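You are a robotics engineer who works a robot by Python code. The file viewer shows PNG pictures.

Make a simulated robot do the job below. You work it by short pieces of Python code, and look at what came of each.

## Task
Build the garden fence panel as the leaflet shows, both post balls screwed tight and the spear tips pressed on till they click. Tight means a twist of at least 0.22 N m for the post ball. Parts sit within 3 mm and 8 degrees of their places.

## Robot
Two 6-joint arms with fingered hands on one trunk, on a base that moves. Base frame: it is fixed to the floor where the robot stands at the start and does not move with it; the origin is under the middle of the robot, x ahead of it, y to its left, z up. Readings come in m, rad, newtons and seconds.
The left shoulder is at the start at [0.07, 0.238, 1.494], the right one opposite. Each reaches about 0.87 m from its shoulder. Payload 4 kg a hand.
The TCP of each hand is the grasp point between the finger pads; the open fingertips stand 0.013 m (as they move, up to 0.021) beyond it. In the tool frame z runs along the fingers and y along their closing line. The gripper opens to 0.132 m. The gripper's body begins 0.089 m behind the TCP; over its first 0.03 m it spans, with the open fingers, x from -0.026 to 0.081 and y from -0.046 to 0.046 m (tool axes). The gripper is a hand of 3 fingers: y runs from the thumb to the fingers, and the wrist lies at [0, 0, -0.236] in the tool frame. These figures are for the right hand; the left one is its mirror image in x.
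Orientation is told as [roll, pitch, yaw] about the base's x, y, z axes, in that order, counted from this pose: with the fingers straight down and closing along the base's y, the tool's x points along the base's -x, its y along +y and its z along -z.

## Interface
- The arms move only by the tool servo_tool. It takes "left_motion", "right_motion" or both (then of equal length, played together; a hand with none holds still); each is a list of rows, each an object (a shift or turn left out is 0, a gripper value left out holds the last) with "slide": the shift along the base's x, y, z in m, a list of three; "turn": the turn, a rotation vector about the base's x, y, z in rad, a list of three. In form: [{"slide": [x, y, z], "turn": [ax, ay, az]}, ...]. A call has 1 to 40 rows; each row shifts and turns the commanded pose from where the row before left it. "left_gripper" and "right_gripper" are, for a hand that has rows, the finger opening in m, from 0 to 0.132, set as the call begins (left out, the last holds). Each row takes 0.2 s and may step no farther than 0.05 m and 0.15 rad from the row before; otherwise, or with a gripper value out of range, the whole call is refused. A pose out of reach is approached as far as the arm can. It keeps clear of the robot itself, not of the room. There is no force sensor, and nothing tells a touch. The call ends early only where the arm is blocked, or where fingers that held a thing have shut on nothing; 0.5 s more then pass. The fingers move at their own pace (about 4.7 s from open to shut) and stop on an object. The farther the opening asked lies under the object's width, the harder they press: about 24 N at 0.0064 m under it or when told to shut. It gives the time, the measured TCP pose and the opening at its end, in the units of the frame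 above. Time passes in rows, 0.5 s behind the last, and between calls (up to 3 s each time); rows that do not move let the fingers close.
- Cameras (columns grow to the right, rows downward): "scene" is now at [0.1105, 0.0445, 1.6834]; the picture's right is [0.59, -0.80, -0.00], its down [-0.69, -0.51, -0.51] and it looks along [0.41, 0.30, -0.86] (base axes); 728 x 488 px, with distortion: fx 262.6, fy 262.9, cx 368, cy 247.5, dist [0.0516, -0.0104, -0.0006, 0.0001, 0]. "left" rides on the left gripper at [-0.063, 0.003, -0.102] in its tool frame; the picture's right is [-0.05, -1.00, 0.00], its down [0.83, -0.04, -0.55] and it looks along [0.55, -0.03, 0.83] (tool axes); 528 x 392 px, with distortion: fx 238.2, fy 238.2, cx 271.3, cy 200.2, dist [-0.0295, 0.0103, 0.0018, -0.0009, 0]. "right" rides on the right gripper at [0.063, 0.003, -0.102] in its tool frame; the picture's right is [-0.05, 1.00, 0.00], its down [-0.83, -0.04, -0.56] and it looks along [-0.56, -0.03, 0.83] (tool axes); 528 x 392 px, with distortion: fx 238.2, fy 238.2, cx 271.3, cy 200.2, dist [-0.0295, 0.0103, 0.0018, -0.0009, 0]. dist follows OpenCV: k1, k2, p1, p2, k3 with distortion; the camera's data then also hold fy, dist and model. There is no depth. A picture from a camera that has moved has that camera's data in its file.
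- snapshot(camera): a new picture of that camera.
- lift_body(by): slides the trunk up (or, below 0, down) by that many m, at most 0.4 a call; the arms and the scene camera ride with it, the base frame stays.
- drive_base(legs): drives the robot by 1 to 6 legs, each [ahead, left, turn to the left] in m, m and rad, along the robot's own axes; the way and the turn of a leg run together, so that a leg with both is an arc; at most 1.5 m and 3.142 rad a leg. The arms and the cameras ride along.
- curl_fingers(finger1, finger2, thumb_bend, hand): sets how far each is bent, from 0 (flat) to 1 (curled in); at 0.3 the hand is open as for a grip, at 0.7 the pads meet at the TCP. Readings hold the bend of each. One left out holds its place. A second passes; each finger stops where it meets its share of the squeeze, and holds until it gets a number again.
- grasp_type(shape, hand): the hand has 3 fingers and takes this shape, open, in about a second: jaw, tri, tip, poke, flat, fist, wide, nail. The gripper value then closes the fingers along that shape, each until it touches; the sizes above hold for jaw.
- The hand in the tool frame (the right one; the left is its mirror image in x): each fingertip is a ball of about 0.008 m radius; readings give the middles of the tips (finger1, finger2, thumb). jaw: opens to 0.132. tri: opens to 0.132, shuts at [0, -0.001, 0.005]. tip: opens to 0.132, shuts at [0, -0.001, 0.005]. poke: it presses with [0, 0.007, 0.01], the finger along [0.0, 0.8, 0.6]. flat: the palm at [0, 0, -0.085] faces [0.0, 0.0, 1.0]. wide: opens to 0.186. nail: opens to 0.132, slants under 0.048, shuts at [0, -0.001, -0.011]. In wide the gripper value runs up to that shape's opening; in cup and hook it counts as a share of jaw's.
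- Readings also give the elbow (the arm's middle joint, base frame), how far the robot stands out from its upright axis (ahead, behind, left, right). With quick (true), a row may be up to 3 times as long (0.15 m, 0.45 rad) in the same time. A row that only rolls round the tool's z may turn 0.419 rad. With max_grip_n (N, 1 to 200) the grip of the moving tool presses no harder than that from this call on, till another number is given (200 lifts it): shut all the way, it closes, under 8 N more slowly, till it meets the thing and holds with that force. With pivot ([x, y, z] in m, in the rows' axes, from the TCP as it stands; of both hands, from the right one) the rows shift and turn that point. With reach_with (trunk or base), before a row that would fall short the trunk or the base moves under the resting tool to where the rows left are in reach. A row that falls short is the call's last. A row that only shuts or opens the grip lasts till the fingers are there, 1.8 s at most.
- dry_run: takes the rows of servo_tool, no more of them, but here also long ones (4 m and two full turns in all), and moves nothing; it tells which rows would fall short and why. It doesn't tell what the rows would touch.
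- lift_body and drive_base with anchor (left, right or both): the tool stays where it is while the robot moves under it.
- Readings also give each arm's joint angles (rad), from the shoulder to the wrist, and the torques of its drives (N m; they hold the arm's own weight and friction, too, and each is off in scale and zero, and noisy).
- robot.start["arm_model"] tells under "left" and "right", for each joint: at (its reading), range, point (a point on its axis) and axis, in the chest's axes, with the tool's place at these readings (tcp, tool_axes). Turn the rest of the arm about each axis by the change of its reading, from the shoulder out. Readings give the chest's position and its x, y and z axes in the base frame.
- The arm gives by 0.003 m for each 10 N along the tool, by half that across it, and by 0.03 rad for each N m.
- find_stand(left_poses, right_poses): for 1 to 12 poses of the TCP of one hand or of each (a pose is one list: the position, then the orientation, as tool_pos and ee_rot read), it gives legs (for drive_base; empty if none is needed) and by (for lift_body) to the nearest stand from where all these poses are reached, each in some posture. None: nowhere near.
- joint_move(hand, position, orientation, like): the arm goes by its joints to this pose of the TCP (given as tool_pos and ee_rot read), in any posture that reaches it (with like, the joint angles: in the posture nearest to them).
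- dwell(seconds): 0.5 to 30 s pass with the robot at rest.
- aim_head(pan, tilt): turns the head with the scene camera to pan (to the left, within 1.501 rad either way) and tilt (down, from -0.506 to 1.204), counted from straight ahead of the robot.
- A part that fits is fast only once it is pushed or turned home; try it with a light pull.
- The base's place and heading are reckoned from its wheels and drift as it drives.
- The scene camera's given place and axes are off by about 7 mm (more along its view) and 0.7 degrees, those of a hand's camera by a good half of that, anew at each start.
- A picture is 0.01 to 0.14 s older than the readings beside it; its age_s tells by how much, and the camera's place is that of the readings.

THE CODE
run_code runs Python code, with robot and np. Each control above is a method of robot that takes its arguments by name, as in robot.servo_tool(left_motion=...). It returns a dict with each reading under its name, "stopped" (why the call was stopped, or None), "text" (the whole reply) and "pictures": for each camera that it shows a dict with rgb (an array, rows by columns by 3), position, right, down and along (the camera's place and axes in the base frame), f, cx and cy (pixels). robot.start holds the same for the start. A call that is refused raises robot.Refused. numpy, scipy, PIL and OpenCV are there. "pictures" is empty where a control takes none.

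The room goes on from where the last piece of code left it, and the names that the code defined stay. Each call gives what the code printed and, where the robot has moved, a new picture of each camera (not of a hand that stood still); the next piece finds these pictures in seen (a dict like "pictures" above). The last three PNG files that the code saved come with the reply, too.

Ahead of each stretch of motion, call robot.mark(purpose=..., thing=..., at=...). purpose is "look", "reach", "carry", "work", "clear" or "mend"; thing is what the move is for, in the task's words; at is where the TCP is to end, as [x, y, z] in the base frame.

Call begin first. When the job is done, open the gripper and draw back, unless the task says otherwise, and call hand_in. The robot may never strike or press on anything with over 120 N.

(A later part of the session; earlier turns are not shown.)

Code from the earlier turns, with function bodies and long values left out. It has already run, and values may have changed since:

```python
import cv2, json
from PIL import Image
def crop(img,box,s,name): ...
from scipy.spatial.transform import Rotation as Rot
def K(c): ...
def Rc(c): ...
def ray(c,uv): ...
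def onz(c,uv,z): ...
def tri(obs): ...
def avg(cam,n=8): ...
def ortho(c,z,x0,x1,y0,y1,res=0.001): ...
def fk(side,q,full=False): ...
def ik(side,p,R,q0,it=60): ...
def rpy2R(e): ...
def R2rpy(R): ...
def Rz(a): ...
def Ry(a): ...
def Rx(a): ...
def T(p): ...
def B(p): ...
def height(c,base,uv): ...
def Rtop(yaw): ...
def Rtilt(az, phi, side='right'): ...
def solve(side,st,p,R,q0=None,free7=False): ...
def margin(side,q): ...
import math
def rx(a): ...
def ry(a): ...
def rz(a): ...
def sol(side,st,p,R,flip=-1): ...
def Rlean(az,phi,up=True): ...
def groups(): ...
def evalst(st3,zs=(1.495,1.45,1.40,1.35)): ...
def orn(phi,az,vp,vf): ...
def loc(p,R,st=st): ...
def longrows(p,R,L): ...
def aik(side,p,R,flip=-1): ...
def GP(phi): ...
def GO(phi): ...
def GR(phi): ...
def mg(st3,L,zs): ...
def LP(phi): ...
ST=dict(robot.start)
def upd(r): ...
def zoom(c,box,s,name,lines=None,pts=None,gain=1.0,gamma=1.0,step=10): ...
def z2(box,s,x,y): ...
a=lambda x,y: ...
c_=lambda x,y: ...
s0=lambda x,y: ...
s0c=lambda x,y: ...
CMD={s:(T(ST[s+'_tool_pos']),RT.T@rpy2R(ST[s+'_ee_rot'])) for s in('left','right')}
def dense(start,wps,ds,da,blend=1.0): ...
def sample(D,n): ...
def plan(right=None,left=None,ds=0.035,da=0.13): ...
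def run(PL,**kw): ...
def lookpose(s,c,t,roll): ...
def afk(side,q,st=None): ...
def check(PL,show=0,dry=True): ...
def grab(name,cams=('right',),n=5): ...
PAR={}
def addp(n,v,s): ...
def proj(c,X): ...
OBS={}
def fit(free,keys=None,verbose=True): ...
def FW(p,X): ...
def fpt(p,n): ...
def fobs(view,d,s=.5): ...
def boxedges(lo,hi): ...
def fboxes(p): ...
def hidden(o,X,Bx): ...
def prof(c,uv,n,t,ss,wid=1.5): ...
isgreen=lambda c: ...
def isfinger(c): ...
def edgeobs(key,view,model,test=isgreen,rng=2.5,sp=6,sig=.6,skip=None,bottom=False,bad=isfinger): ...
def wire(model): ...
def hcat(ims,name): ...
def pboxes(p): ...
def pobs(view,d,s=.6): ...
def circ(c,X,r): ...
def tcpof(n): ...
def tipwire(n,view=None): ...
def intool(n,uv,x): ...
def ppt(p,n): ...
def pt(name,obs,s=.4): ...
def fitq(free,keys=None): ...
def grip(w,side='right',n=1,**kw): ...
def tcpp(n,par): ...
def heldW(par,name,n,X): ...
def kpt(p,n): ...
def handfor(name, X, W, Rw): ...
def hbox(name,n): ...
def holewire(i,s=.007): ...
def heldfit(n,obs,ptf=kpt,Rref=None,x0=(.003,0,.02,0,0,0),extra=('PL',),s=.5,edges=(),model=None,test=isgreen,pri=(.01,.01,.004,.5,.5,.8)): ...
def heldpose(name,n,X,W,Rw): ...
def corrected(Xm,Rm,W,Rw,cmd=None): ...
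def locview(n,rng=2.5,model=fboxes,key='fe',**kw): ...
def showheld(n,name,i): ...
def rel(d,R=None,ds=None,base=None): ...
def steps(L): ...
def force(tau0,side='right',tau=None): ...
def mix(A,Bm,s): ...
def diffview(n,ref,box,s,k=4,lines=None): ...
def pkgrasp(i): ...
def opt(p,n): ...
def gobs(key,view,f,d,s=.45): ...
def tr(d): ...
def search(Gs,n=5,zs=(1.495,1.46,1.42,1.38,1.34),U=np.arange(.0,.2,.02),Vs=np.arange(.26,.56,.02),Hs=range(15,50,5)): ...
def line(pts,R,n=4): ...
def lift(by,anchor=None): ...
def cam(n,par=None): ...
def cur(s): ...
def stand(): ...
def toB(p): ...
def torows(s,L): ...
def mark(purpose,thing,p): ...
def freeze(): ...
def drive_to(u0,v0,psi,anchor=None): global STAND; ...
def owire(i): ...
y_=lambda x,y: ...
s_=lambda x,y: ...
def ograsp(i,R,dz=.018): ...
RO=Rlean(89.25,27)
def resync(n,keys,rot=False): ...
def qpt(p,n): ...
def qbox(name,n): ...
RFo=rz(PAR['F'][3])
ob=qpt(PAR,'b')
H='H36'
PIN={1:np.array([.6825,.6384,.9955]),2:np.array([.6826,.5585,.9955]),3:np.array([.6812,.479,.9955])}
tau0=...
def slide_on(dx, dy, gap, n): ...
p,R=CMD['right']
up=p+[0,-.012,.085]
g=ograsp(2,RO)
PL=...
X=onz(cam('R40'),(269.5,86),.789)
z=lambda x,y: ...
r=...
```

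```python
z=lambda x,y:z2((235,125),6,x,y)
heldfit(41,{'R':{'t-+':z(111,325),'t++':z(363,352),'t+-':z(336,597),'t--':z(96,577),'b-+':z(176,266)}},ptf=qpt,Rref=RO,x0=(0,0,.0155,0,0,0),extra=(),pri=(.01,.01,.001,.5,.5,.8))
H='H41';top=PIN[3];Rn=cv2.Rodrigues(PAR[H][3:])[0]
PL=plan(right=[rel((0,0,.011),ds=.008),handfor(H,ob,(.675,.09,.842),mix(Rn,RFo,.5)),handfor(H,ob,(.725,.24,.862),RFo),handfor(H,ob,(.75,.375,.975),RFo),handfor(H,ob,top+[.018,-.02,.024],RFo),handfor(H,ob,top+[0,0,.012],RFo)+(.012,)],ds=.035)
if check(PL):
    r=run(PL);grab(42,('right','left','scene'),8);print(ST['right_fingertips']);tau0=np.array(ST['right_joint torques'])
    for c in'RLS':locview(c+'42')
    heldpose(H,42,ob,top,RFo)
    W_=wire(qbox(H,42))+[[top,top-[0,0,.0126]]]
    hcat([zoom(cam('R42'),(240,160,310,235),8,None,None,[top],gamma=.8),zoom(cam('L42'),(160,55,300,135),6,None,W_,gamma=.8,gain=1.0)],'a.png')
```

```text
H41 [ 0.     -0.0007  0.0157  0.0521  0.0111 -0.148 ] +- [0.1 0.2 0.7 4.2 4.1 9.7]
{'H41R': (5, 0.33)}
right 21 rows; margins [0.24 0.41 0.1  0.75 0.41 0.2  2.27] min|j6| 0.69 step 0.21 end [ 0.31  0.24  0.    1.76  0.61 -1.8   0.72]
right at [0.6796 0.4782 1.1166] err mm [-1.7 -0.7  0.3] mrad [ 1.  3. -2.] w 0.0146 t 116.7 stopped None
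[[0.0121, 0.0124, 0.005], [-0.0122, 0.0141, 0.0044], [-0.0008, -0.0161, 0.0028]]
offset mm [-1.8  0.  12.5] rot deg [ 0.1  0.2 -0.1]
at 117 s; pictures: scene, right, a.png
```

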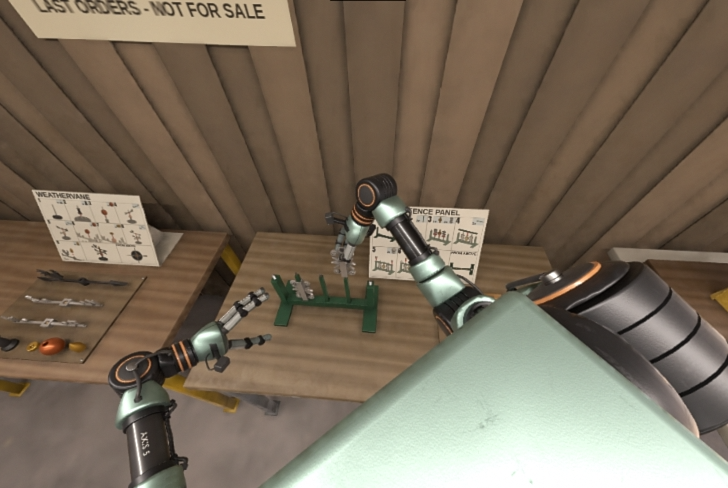

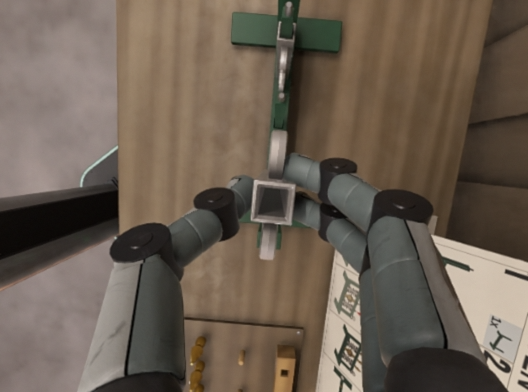

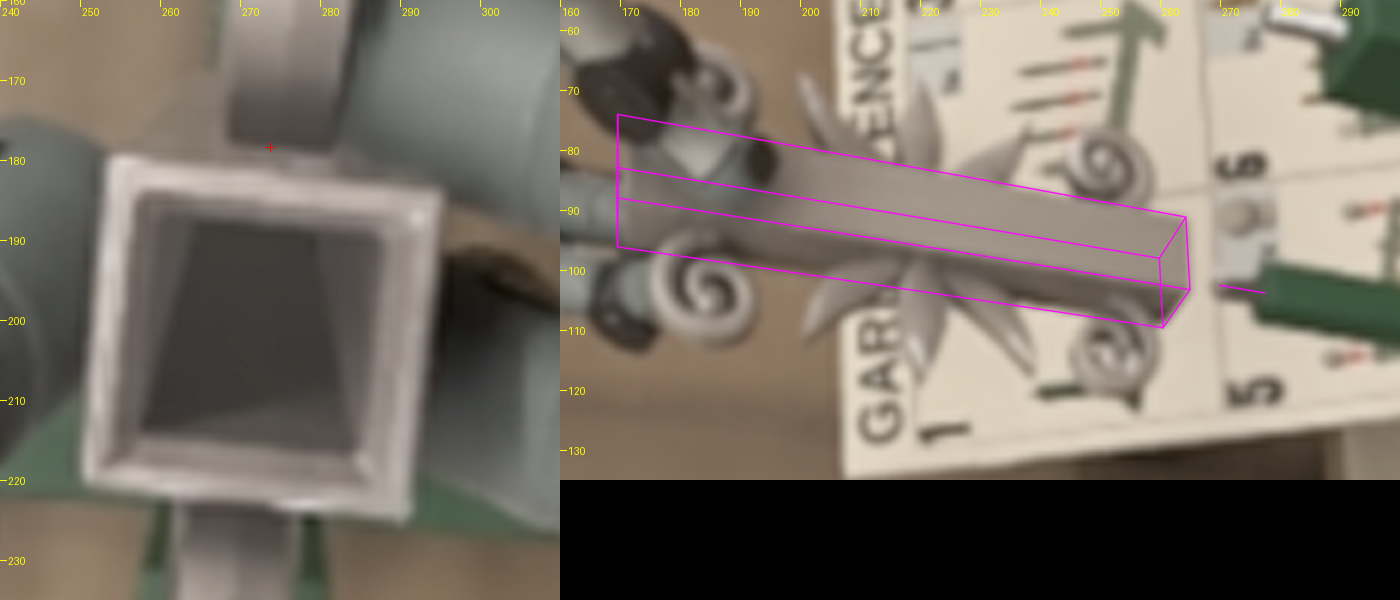

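```python
ok=slide_on(1.8,0.2,12.5,43);grab(43,('right',));locview('R43')
Xm,Rm=heldpose(H,43,ob,FW(PAR,fpt(PAR,'h3')),RFo)
if ok:
    dz=Xm[2]-PAR['F'][2]+.0005
    PL=plan(right=[rel((0,0,-dz+.018),ds=.018),rel((0,0,-dz),ds=.006)])
    if check(PL):
        r=run(PL);print(force(tau0));grab(44,('right','left'));print(ST['right_fingertips'])
        for c in'RL':locview(c+'44')
        Xm,Rm=heldpose(H,44,ob,FW(PAR,fpt(PAR,'h3')),RFo)
        zoom(cam('L44'),(240,40,400,240),4,'a.png',None,gamma=.8,gain=1.1)
```

```text
right at [0.6819 0.4779 1.0769] err mm [-1.2 -1.2  0.1] mrad [ 1.  3. -2.] w 0.0146 t 118.2 stopped None
[ 0.2  0.1 -0.8]
offset mm [  0.2  -0.7 141.8] rot deg [ 0.1  0.2 -0.1]
right 11 rows; margins [1.37 0.33 0.68 0.85 2.29 0.33 2.36] min|j6| 1.32 step 0.06 end [ 0.23  0.16  0.    1.28  0.53 -1.32  0.44]
right at [0.6825 0.4783 0.936 ] err mm [-0.6 -0.7  1.4] mrad [ 4.  0. -2.] w 0.0144 t 120.8 stopped None
[ 0.2 -0.7  4.6]
[[0.0121, 0.0124, 0.005], [-0.0122, 0.0141, 0.0044], [-0.0002, -0.0155, 0.0036]]
offset mm [1.2 0.4 0.6] rot deg [ 0.3 -0.  -0.2]
at 121 s; pictures: scene, right, a.png
```

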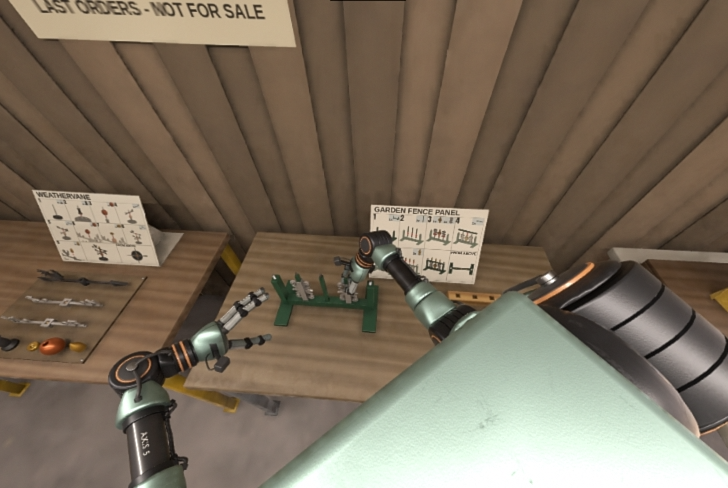

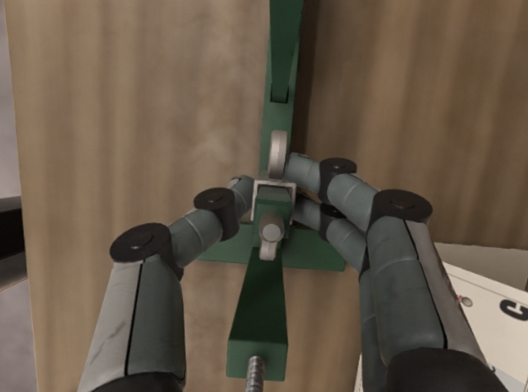

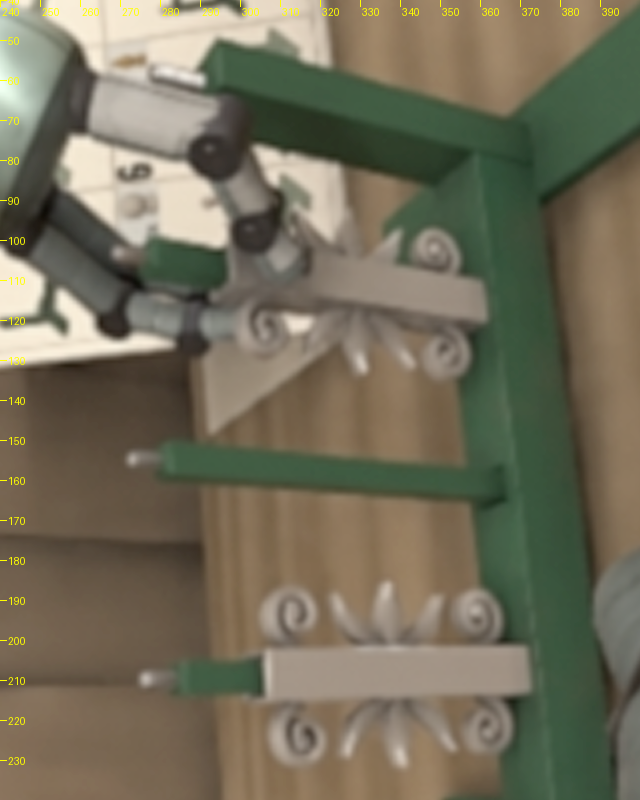

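```python
hcat([zoom(cam('R40'),(250,245,370,365),5,None,owire(3),gamma=.7),zoom(cam('R26'),(305,290,370,355),7,None,owire(3),gamma=.7),zoom(cam('R23'),(305,265,380,325),6,None,None,gamma=.7)],'a.png')
def frontal(c,u,v0,v1,z0,z1,res=.0003):
    Z,Y=np.meshgrid(np.arange(z1,z0,-res),np.arange(v1,v0,-res),indexing='ij')
    uv=proj(c,np.c_[np.full(Z.size,u),Y.ravel(),Z.ravel()]).reshape(Z.shape+(2,)).astype(np.float32)
    return Image.fromarray((255*(cv2.remap(c['rgb'],uv[...,0],uv[...,1],cv2.INTER_CUBIC)/255.)**.6).astype(np.uint8))
hcat([frontal(cam('S0'),.628,-.17,-.05,.78,.93),frontal(cam('S1'),.628,-.17,-.05,.78,.93),zoom(cam('R33'),(480,55,528,125),7,None)],'b.png')
```

```text
at 121 s; pictures: a.png, b.png
```

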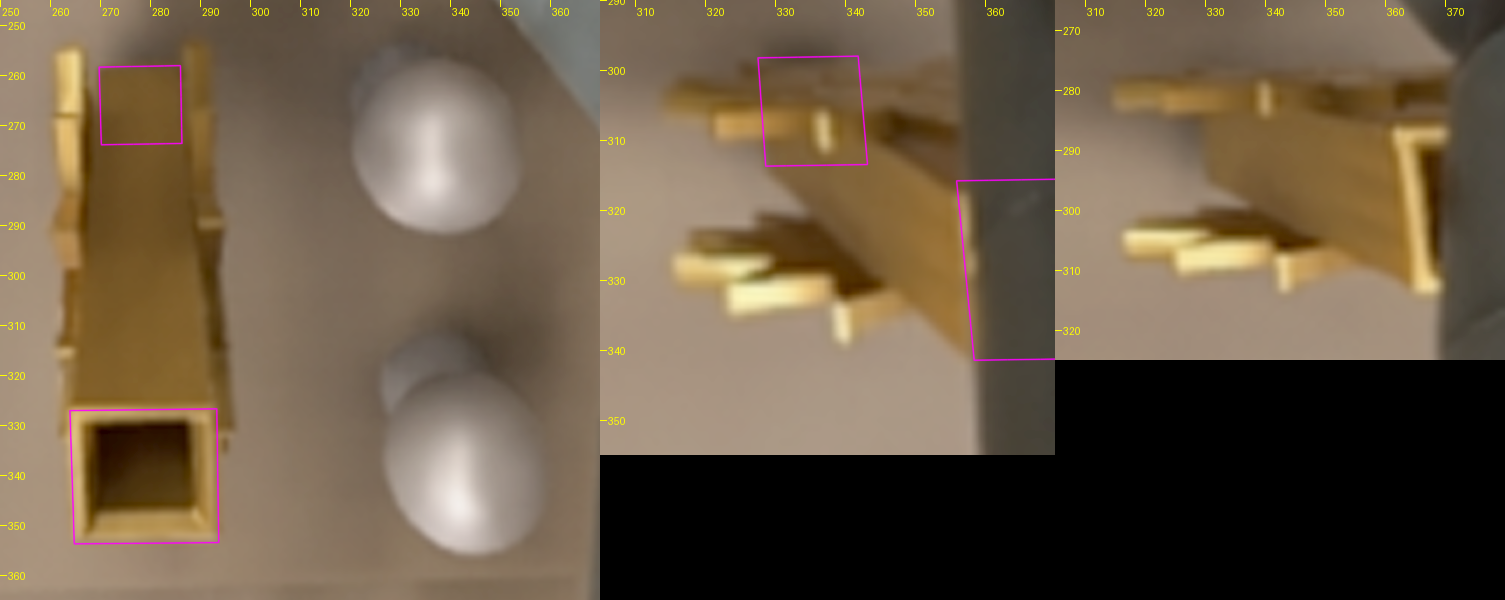

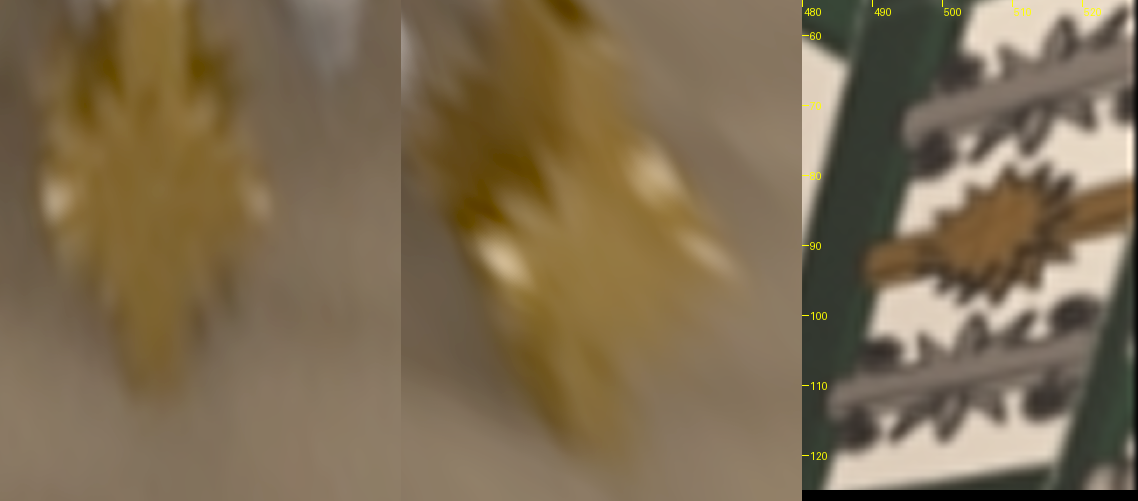

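```python
RS=Rlean(89,21);g=ograsp(3,RS,.014)
for dz in(0,.03,.04):print(*[np.round(x,2) for x in sol('right',stand(),g+[0,0,dz],RS)])
p,R=CMD['right'];up=p+[0,-.014,.08]
mark('clear','silver scroll ornament',up)
r=run(steps([(0,0,.5),(0,0,1),(0,0,1),(0,0,1)]),right_gripper=0.04)
PL=plan(right=[(up,R,.025),((.70,.37,1.015),RO),((.71,.22,.955),Rlean(89,23)),((.665,.04,.935),RS),(g+[0,0,.026],RS,.03)],ds=.042)
if r['right_width']>.032 and check(PL):
    mark('reach','gold sun ornament',g)
    r=run(PL,right_gripper=0.034);grab(45,('right','left'))
    zoom(cam('R45'),(225,120,325,230),6,'a.png',owire(3),gamma=.8)
```

```text
[-0.56  1.02  0.    0.7   2.13 -1.01 -0.66] [0.6  1.19 0.09 0.66 0.73 0.99 2.34]
[-0.79  1.14  0.    0.88  2.35 -0.92 -0.64] [0.36 1.31 0.18 0.85 0.51 1.09 2.36]
[-0.88  1.19  0.    0.93  2.45 -0.89 -0.66] [0.27 1.36 0.14 0.9  0.41 1.12 2.34]
right at [0.6825 0.4787 0.9353] err mm [-0.6 -0.3 -0.3] mrad [ 2.  3. -3.] w 0.0409 t 122.5 stopped None
right 20 rows; margins [0.28 0.34 0.12 0.83 0.52 0.49 2.31] min|j6| 0.67 step 0.2 end [-0.77  1.13  0.    0.86  2.33 -0.93 -0.64]
right at [ 0.6389 -0.1121  0.9279] err mm [-0.2 -0.5 -2.1] mrad [ 3. -4.  3.] w 0.0335 t 126.9 stopped None
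at 127 s; pictures: scene, right, a.png
```

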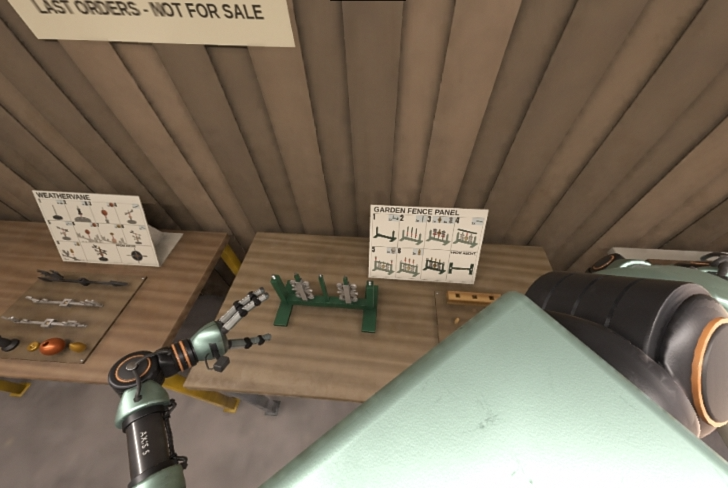

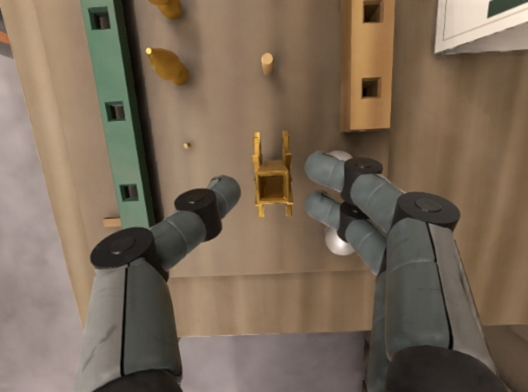

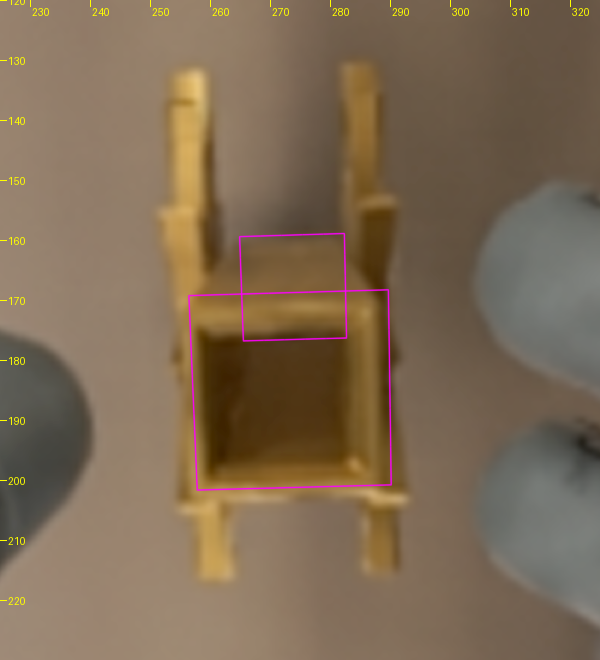

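```python
r=run(plan(right=[(g+[-.0005,.0007,.0012],RS)],ds=.009),right_gripper=0.03)
r=grip(0.0,max_grip_n=14);grab(46)
if .010<r['right_width']<.02:
    mark('carry','gold sun ornament',(.6826,.559,.94))
    r=run(plan(right=[rel((0,0,.038))],ds=.01));grab(47,('right',));print(ST['right_fingertips'])
    hcat([zoom(cam(n),(235,115,315,230),6,None,gamma=.8) for n in('R46','R47')],'a.png')
```

```text
right at [ 0.639  -0.1124  0.9036] err mm [ 0.3 -1.5 -1.6] mrad [ 2. -3.  5.] w 0.0308 t 128.2 stopped None
right at [ 0.6385 -0.1121  0.9042] err mm [-0.1 -1.2 -1. ] mrad [ 1. -3.  2.] w 0.0137 t 129.7 stopped None
[[0.0117, 0.0099, 0.002], [-0.0118, 0.0161, 0.0056], [0.0005, -0.0133, 0.0027]]
right at [ 0.6383 -0.1119  0.9425] err mm [-0.4 -1.  -0.7] mrad [ 1. -3.  5.] w 0.0124 t 131.2 stopped None
[[0.0116, 0.0097, 0.0043], [-0.0119, 0.0173, 0.0049], [-0.0005, -0.012, 0.0022]]
at 131 s; pictures: scene, right, a.png
```

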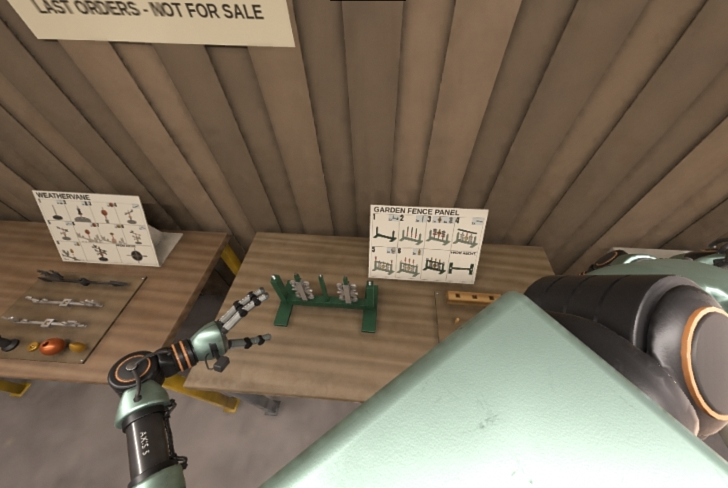

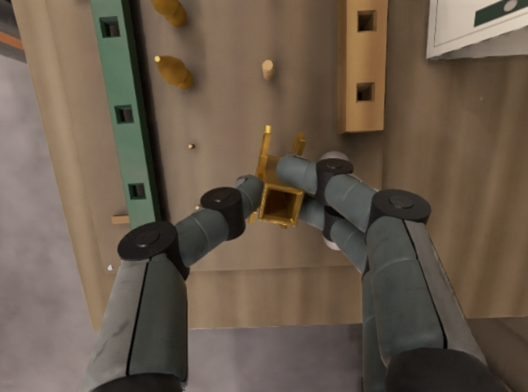

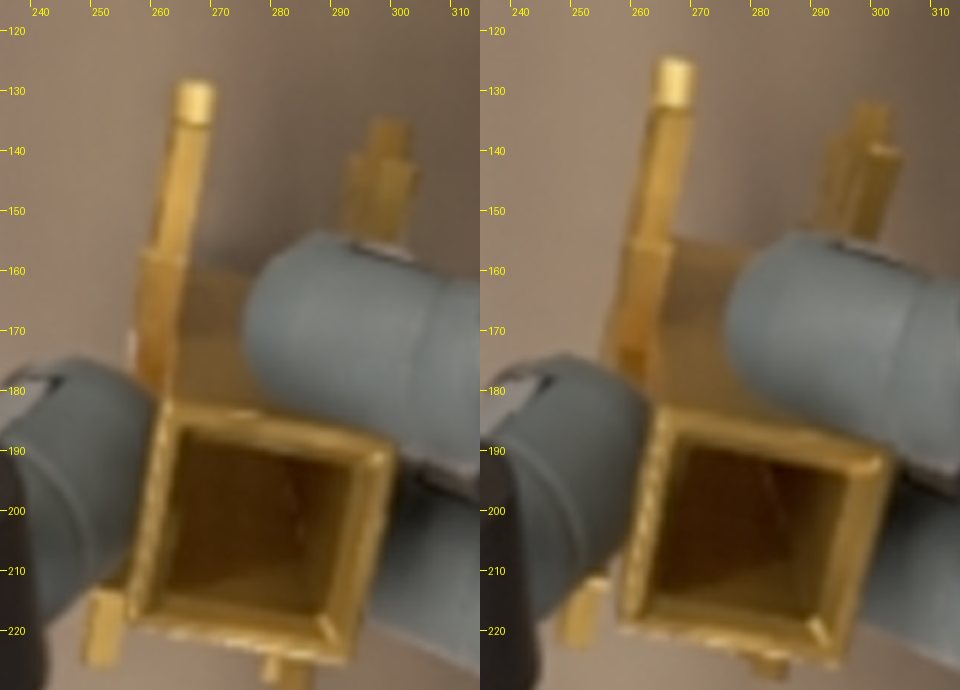

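```python
z=lambda x,y:z2((235,115),6,x-480,y)
heldfit(47,{'R':{'t-+':z(657,403),'t++':z(895,447),'t+-':z(843,668),'t--':z(615,628),'b-+':z(655,233)}},ptf=qpt,Rref=RS,x0=(0,0,.0097,0,0,0),extra=(),pri=(.01,.01,.001,.5,.5,.8))
H='H47';top=PIN[2];Rn=cv2.Rodrigues(PAR[H][3:])[0]
PL=plan(right=[handfor(H,ob,(.66,-.03,.835),mix(Rn,RFo,.1)),handfor(H,ob,(.68,.10,.84),mix(Rn,RFo,.4)),handfor(H,ob,(.72,.24,.86),mix(Rn,RFo,.8)),handfor(H,ob,(.75,.385,.975),RFo),handfor(H,ob,(.72,.48,1.02),RFo),handfor(H,ob,top+[.005,-.015,.024],RFo),handfor(H,ob,top+[0,0,.012],RFo)+(.012,)],ds=.033)
if check(PL):
    r=run(PL);grab(48,('right','left','scene'),8);print(ST['right_fingertips']);tau0=np.array(ST['right_joint torques'])
    for c in'RLS':locview(c+'48')
    heldpose(H,48,ob,top,RFo)
    W_=wire(qbox(H,48))+[[top,top-[0,0,.0126]]]
    hcat([zoom(cam('R48'),(240,140,310,235),7,None,None,[top],gamma=.8),zoom(cam('L48'),(160,110,300,185),6,None,W_,gamma=.8,gain=1.0)],'a.png')
    hcat([zoom(cam('L48'),(240,135,285,170),12,None,None,gamma=.8),zoom(cam('S48'),(300,240,340,290),9,None,W_,gamma=.8)],'b.png')
```

```text
H47 [ 0.005  -0.0033  0.0105  0.0712  0.0505 -0.2593] +- [0.1 0.2 0.7 4.2 4.2 9.6]
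{'H47R': (5, 0.15)}
right 25 rows; margins [0.15 0.16 0.04 0.88 0.36 0.08 2.37] min|j6| 0.6 step 0.25 end [ 0.51 -0.06  0.    1.54  0.2  -1.88  0.53]
right at [0.6764 0.5591 1.1196] err mm [-1.2 -0.7 -1.5] mrad [ 2. -1. -4.] w 0.012 t 137.2 stopped None
[[0.0119, 0.0112, 0.0038], [-0.0118, 0.0163, 0.0044], [-0.0005, -0.012, 0.0022]]
offset mm [-1.4 -0.3 10.4] rot deg [ 0.1 -0.  -0.3]
at 137 s; pictures: scene, right, a.png, b.png
```

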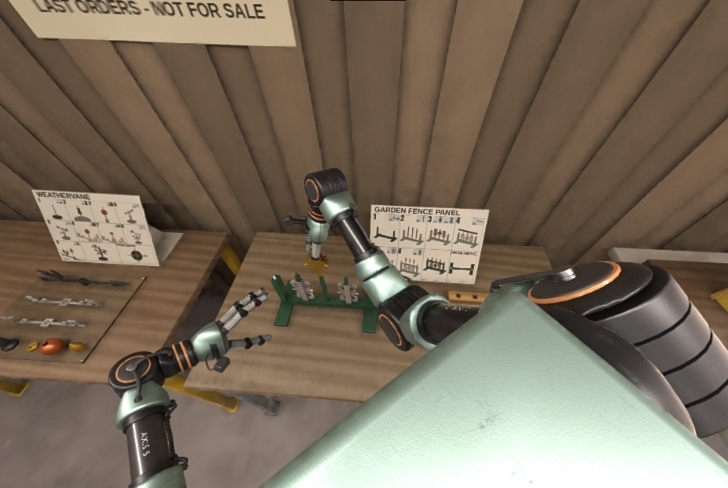

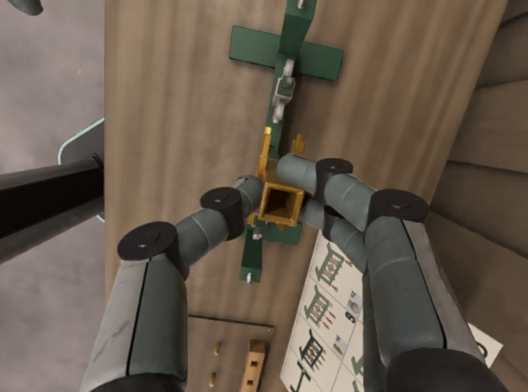

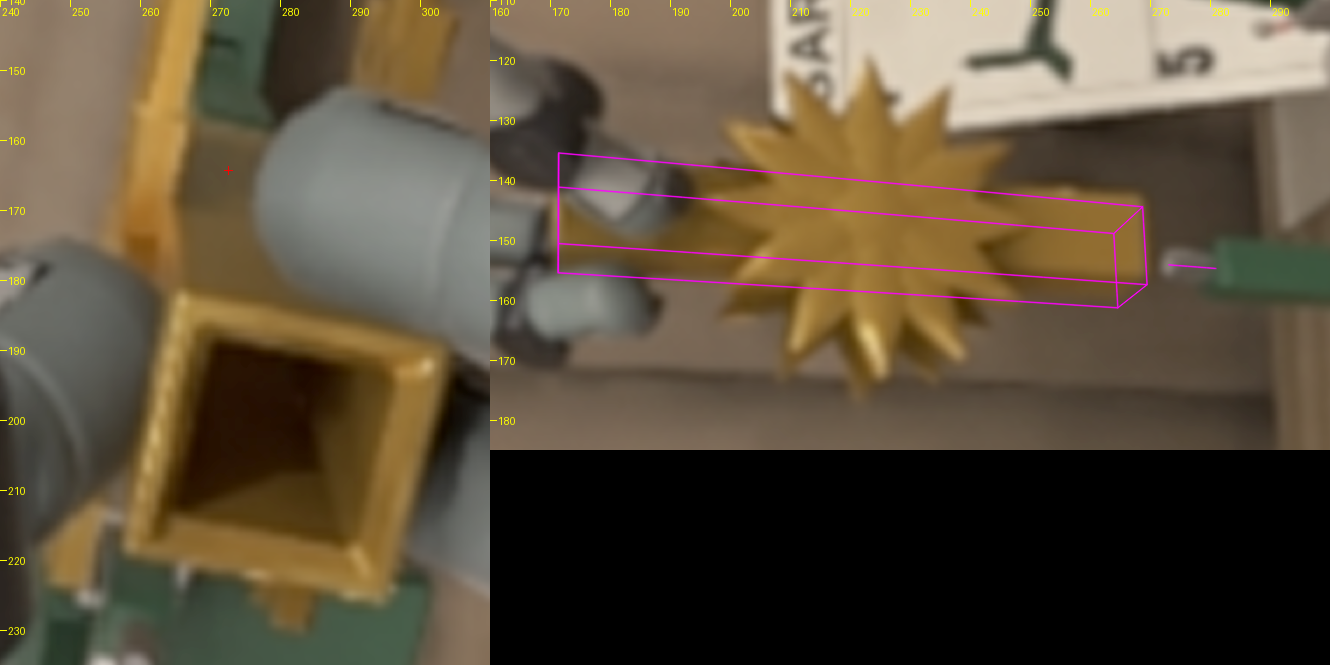

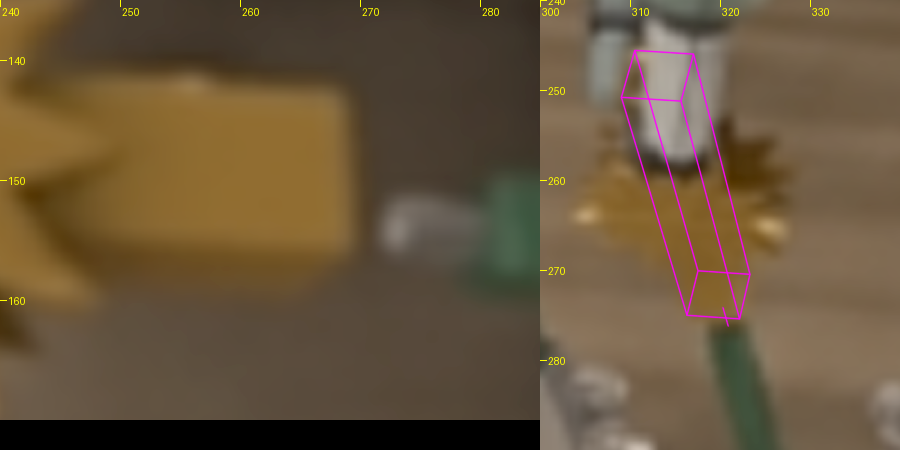

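```python
z=lambda x,y:z2((240,140),7,x,y)
heldfit(48,{'R':{'t-+':z(174,291),'t++':z(452,347),'t+-':z(388,606),'t--':z(122,553),'b-+':z(178,116)},'L':{'b--':(268.7,142.5),'b-+':(269.4,156),'b++':(264.7,159.5)}},ptf=qpt,Rref=RS,x0=PAR['H47'],extra=(),pri=(.01,.01,.001,.5,.5,.8))
H='H48';Xm,Rm=heldpose(H,48,ob,top,RFo)
w=corrected(Xm,Rm,top+[0,0,.006],RFo)
r=run({'right':[rel((0,0,d*1e-3),base=w) for d in(1,-2,-7,-13,-19,-25,-33)]});f=force(tau0);print(f)
grab(49,('right','left'));locview('R49');locview('L49');print(ST['right_fingertips'])
Xm,Rm=heldpose(H,49,ob,FW(PAR,fpt(PAR,'h2')),RFo)
zoom(cam('L49'),(190,90,380,235),5,'a.png',wire(qbox(H,49)),gamma=.8,gain=1.0)
```

```text
H48 [ 0.0056 -0.0028  0.0102  0.0456  0.0474 -0.2764] +- [ 0.1  0.2  0.4  3.7  4.9 10.3]
{'H48R': (5, 0.43), 'H48L': (3, 0.33)}
offset mm [-0.2 -2.8 10.2] rot deg [-1.3 -0.4 -1.3]
right at [0.6782 0.5584 1.0823] err mm [-0.3 -1.5 -1.7] mrad [-4. -6.  1.] w 0.012 t 139.0 stopped None
[-0.3  0.2  0. ]
[[0.0119, 0.0112, 0.0038], [-0.0118, 0.0163, 0.0044], [-0.0005, -0.012, 0.0022]]
offset mm [  2.8  -1.7 142.2] rot deg [-0.3 -0.4  0.3]
at 139 s; pictures: scene, right, a.png
```

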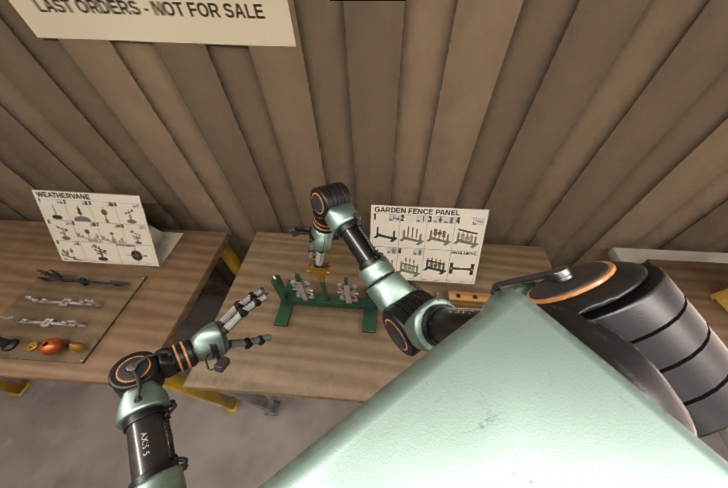

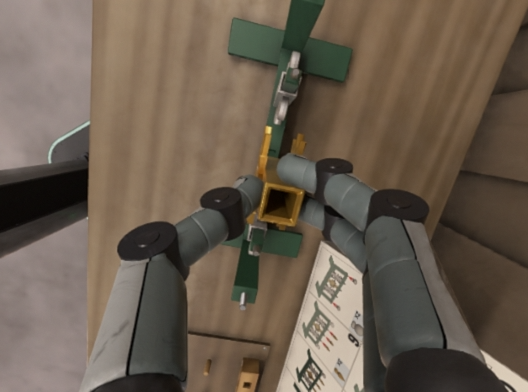

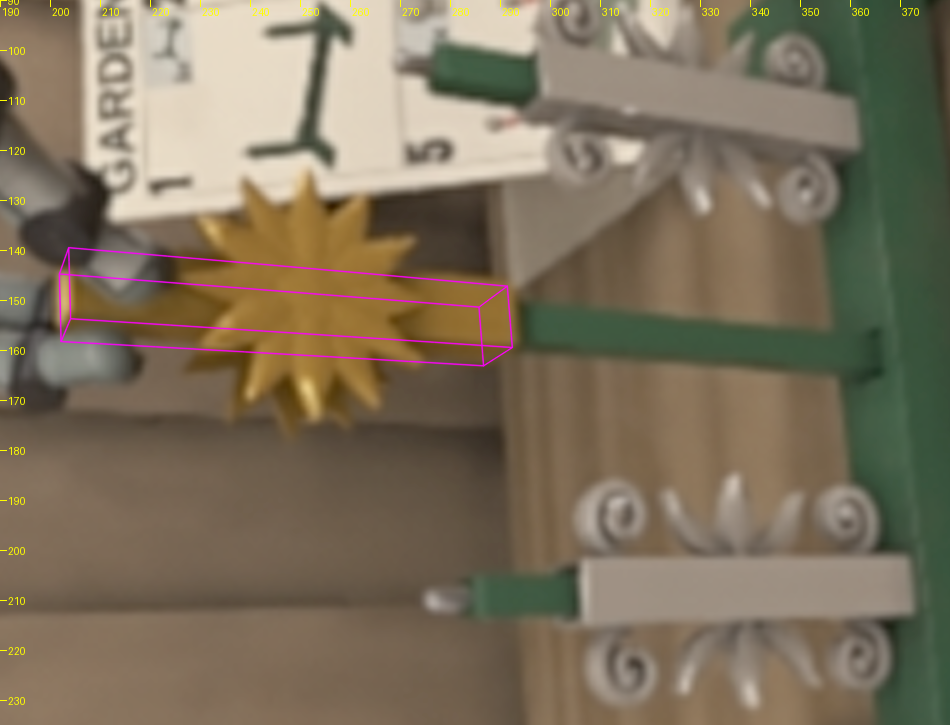

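```python
dz=Xm[2]-PAR['F'][2]+.0003;D=Rot.from_rotvec([.004,.005,0]).as_matrix()
PL=plan(right=[rel((-.0015,.001,-.03),D,ds=.016),rel((-.0015,.001,-dz+.018),D,ds=.018),rel((-.0015,.001,-dz),D,ds=.006)])
if check(PL):
    r=run(PL);print(force(tau0));grab(50,('right','left'));print(ST['right_fingertips'])
    for c in'RL':locview(c+'50')
    Xm,Rm=heldpose(H,50,ob,FW(PAR,fpt(PAR,'h2')),RFo)
    zoom(cam('L50'),(240,70,400,240),4,'a.png',None,gamma=.8,gain=1.1)
hcat([zoom(cam('R40'),(85,30,205,232),4,None,gamma=.8,step=20),zoom(cam('R45'),(75,0,195,235),4,None,gamma=.8,step=20),zoom(cam('R33'),(100,135,215,305),4,None,gamma=.8,step=20)],'b.png')
```

```text
right 12 rows; margins [1.57 0.16 0.41 1.03 2.6  0.26 2.52] min|j6| 1.34 step 0.05 end [ 0.44 -0.03  0.    1.06  0.26 -1.34  0.38]
right at [0.6759 0.5596 0.9411] err mm [-1.1 -1.3 -0.4] mrad [ 1. -1.  2.] w 0.0117 t 141.5 stopped None
[0.5 0.4 1.5]
[[0.0124, 0.0097, 0.004], [-0.0118, 0.0163, 0.0044], [0.0001, -0.0127, 0.0035]]
offset mm [-1.8 -0.7  1.6] rot deg [0.1 0.2 0.3]
at 142 s; pictures: scene, right, a.png, b.png
```

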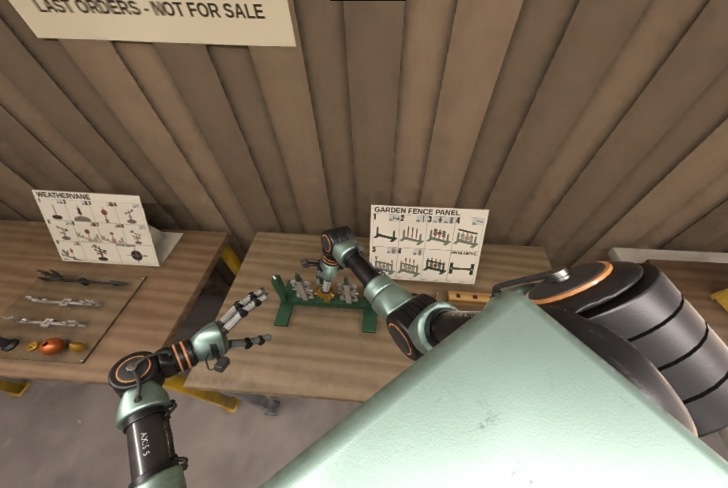

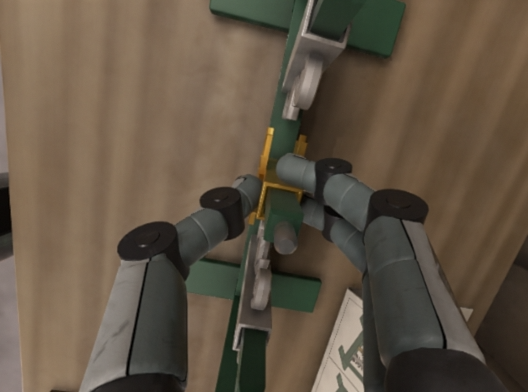

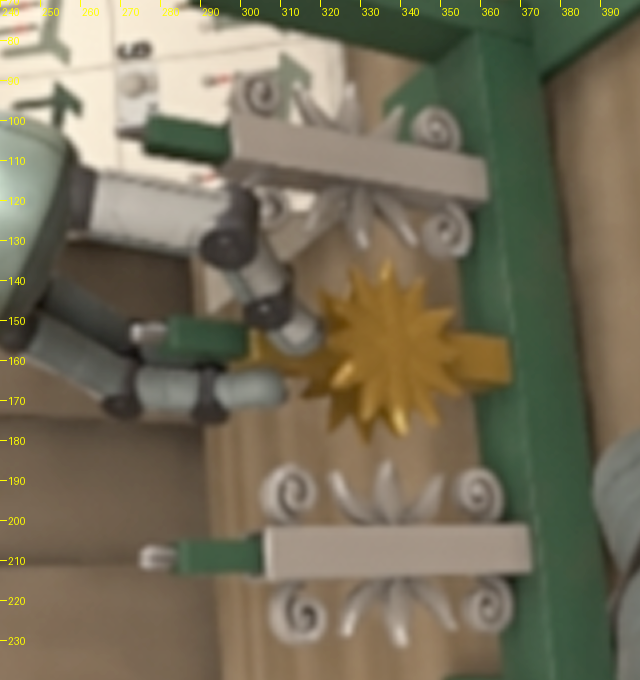

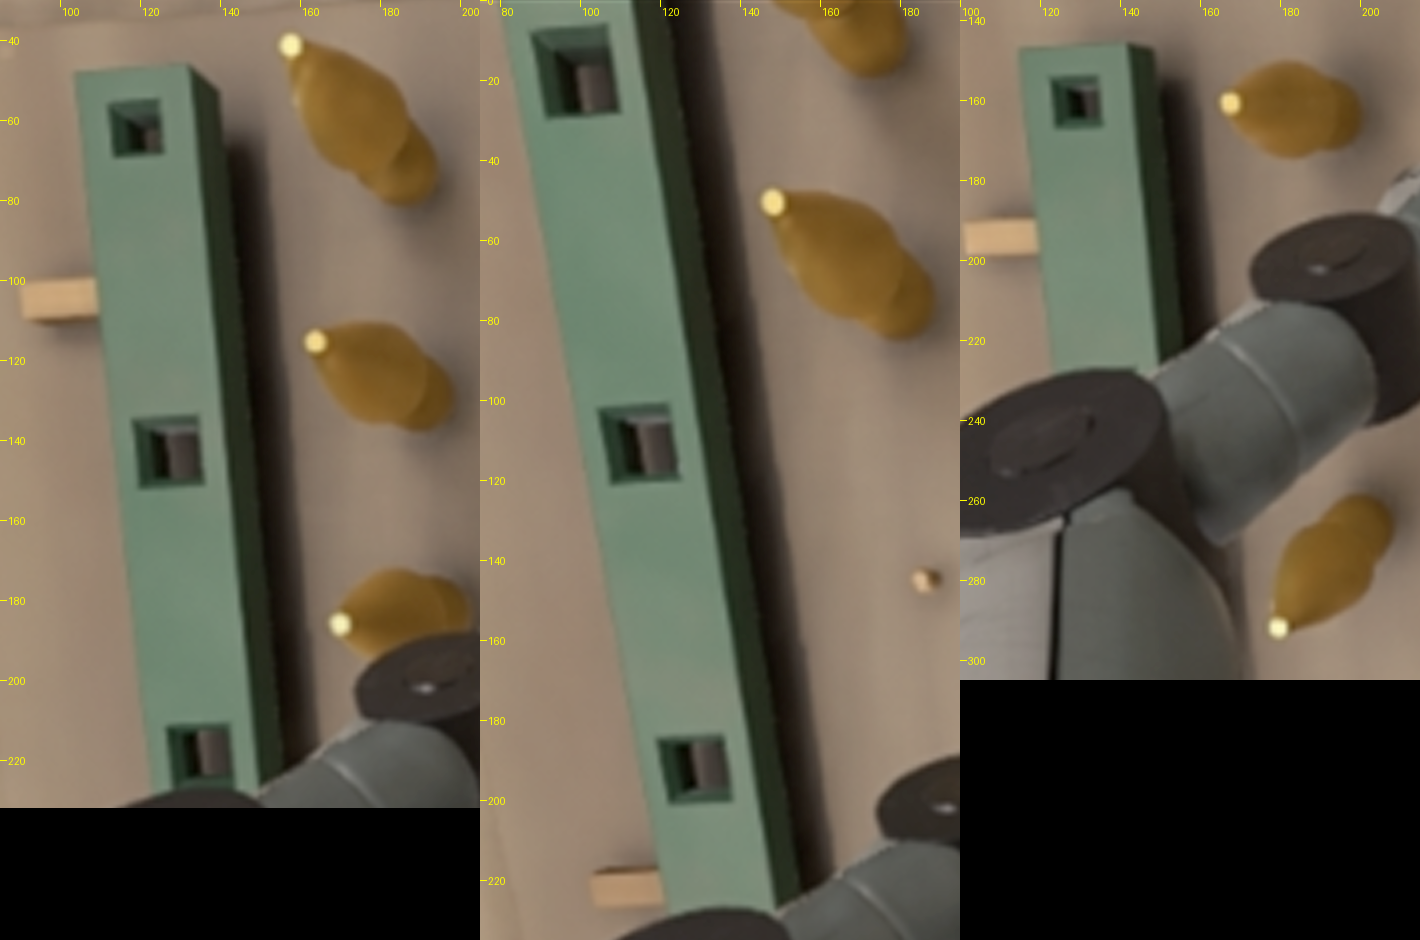

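```python
addp('RL',[.492,-.044,.81,-.014],.03);addp('RLd',[.172,.0145,.014],.02)
def rloc(p,n):
    L,w,t=p['RLd'];hp,pp=p['Fd'][:2]
    if n[0]=='h':return [0,(2-int(n[1]))*hp,0]
    if n[0]=='e':return [0,pp if n[1]=='L' else -pp,0]
    if n=='b':return [0,0,-t]
    return [w*(1 if n[1]=='+' else -1),L*(1 if n[2]=='+' else -1),0 if n[0]=='t' else -t]
def rpt(p,n): return rz(p['RL'][3])@np.array(rloc(p,n),float)+p['RL'][:3]
def rboxes(p):
    L,w,t=p['RLd'];return np.array([[[-w,-L,-t],[w,L,0]]]),rz(p['RL'][3]),p['RL'][:3]
z=lambda x,y:z2((85,30),4,x,y);y_=lambda x,y:z2((75,0),4,x-480,y);x_=lambda x,y:z2((100,135),4,x-960,y)
gobs('r','R40',rpt,{'t-+':z(74,72),'t++':z(189,65),'b++':z(219,94),'eL':z(136,129),'h1':z(169,451),'h2':z(201,758)})
gobs('r','R45',rpt,{'h1':y_(577,72),'h2':y_(639,444),'h3':y_(695,770)})
gobs('r','R33',rpt,{'t-+':x_(1018,47),'t++':x_(1127,43),'b++':x_(1153,50),'eL':x_(1077,102)})
gobs('r','R2',rpt,{'t++':z2((170,335),8,121,151),'b++':z2((170,335),8,132,112)})
gobs('r','L2',rpt,{'eL':z2((90,110),8,891-560,158),'h1':z2((90,110),8,821-560,186),'h2':z2((90,110),8,762-560,206),'h3':z2((90,110),8,706-560,223)})
pt('SP1',{'R40':z(290,46),'R33':x_(1230,103),'R4':z2((220,240),5,164,626),'R2':z2((170,335),8,332,367),'L2':z2((90,110),8,989-560,344)})
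pt('SP2',{'R40':z(316,342),'R4':z2((220,240),5,467,617),'R31':(180.5,309.5)})
pt('SP3',{'R40':z(340,624),'R33':x_(1278,628),'R45':y_(772,203)})
del OBS['xSP2R31']
gobs('o','R45',lambda p,n:np.r_[p['O3'][:2],p['Od'][1]],{'c':(271.7,186.3)})
ks=[k for k in OBS if k[0]=='r' or k[:3]=='xSP' or k in('oR40','oR33','oR45','oR4','feR4','feR2','feL2','ppR4')]
fit(['RL','RLd','SP1','SP2','SP3','noise'],ks)
for phi in(5,10,15):
    R=Rlean(89.2,phi);print(phi,mg(stand()[:3],line([(.492,-.05,.85),(.492,-.044,.808),(.492,-.044,.85),(.50,.15,.875),(.6,.36,.98),(.63,.5,1.03),(.682,.559,1.025),(.682,.559,.96)],R),(1.495,)))
```

```text
RL [ 0.4902 -0.0432  0.8102 -0.0152] +- [0.4 0.3 0.5 2. ]
RLd [0.174  0.0146 0.0134] +- [0.3 0.2 0.6]
SP1 [0.5512 0.1107 0.8499] +- [0.3 0.3 0.6]
SP2 [0.5503 0.0509 0.8493] +- [0.7 0.3 1.5]
SP3 [ 0.5498 -0.0094  0.8502] +- [0.4 0.3 0.7]
{'feR2': (43, 0.3), 'feL2': (60, 0.35), 'ppR4': (7, 0.33), 'feR4': (22, 0.28), 'oR4': (6, 0.18), 'oR33': (4, 0.21), 'oR40': (4, 0.19), 'rR40': (6, 0.26), 'rR45': (3, 0.15), 'rR33': (4, 0.25), 'rR2': (2, 0.38), 'rL2': (4, 0.25), 'xSP1R40': (1, 0.08), 'xSP1R33': (1, 0.07), 'xSP1R4': (1, 0.33), 'xSP1R2': (1, 0.21), 'xSP1L2': (1, 0.62), 'xSP2R40': (1, 0.09), 'xSP2R4': (1, 0.09), 'xSP3R40': (1, 0.19), 'xSP3R33': (1, 0.12), 'xSP3R45': (1, 0.12), 'oR45': (1, 0.24)}
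5 (0.05, 1.495)
10 (0.08, 1.495)
15 (0.12, 1.495)
at 142 s; pictures: none, as the robot has not moved
```

```python
RR=Rlean(90+math.degrees(PAR['RL'][3]),12);g=PAR['RL'][:3]+[0,0,-.0067]-RR@[0,-.0007,.0042]
p,R=CMD['right'];up=p+[0,-.012,.08]
mark('clear','gold sun ornament',up)
r=run(steps([(0,0,-1.2),(0,0,-1.2),(0,0,-1),(0,0,-1),(0,0,-1)]),right_gripper=0.044)
PL=plan(right=[(up,R,.025),((.67,.39,1.02),Rlean(95,20)),((.60,.22,.935),Rlean(90,15)),((.515,.06,.895),RR),(g+[0,.01,.05],RR,.03),(g+[0,0,.03],RR,.015)],ds=.042)
if r['right_width']>.034 and check(PL):
    mark('reach','top rail',g)
    r=run(PL);grab(51,('right','left','scene'))
    hcat([zoom(cam('R51'),(215,0,335,392),3,None,wire(rboxes),[rpt(PAR,k) for k in('h1','h2','h3','eL','eR')],gamma=.8,step=20),zoom(cam('L51'),(255,40,405,280),4,None,None,gamma=.8,step=20)],'a.png')
```

```text
right at [0.6766 0.5589 0.9387] err mm [-0.3 -2.1 -1.8] mrad [ 1. -0.  1.] w 0.0447 t 143.0 stopped None
right 23 rows; margins [0.06 0.17 0.24 0.67 1.19 0.37 2.19] min|j6| 0.39 step 0.23 end [-0.97  0.87  0.    1.34  1.67 -0.47 -0.12]
right at [ 0.4905 -0.0458  0.8365] err mm [-0.4 -1.7 -1.1] mrad [-0. -3. -1.] w 0.0445 t 148.6 stopped None
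at 149 s; pictures: scene, right, a.png
```

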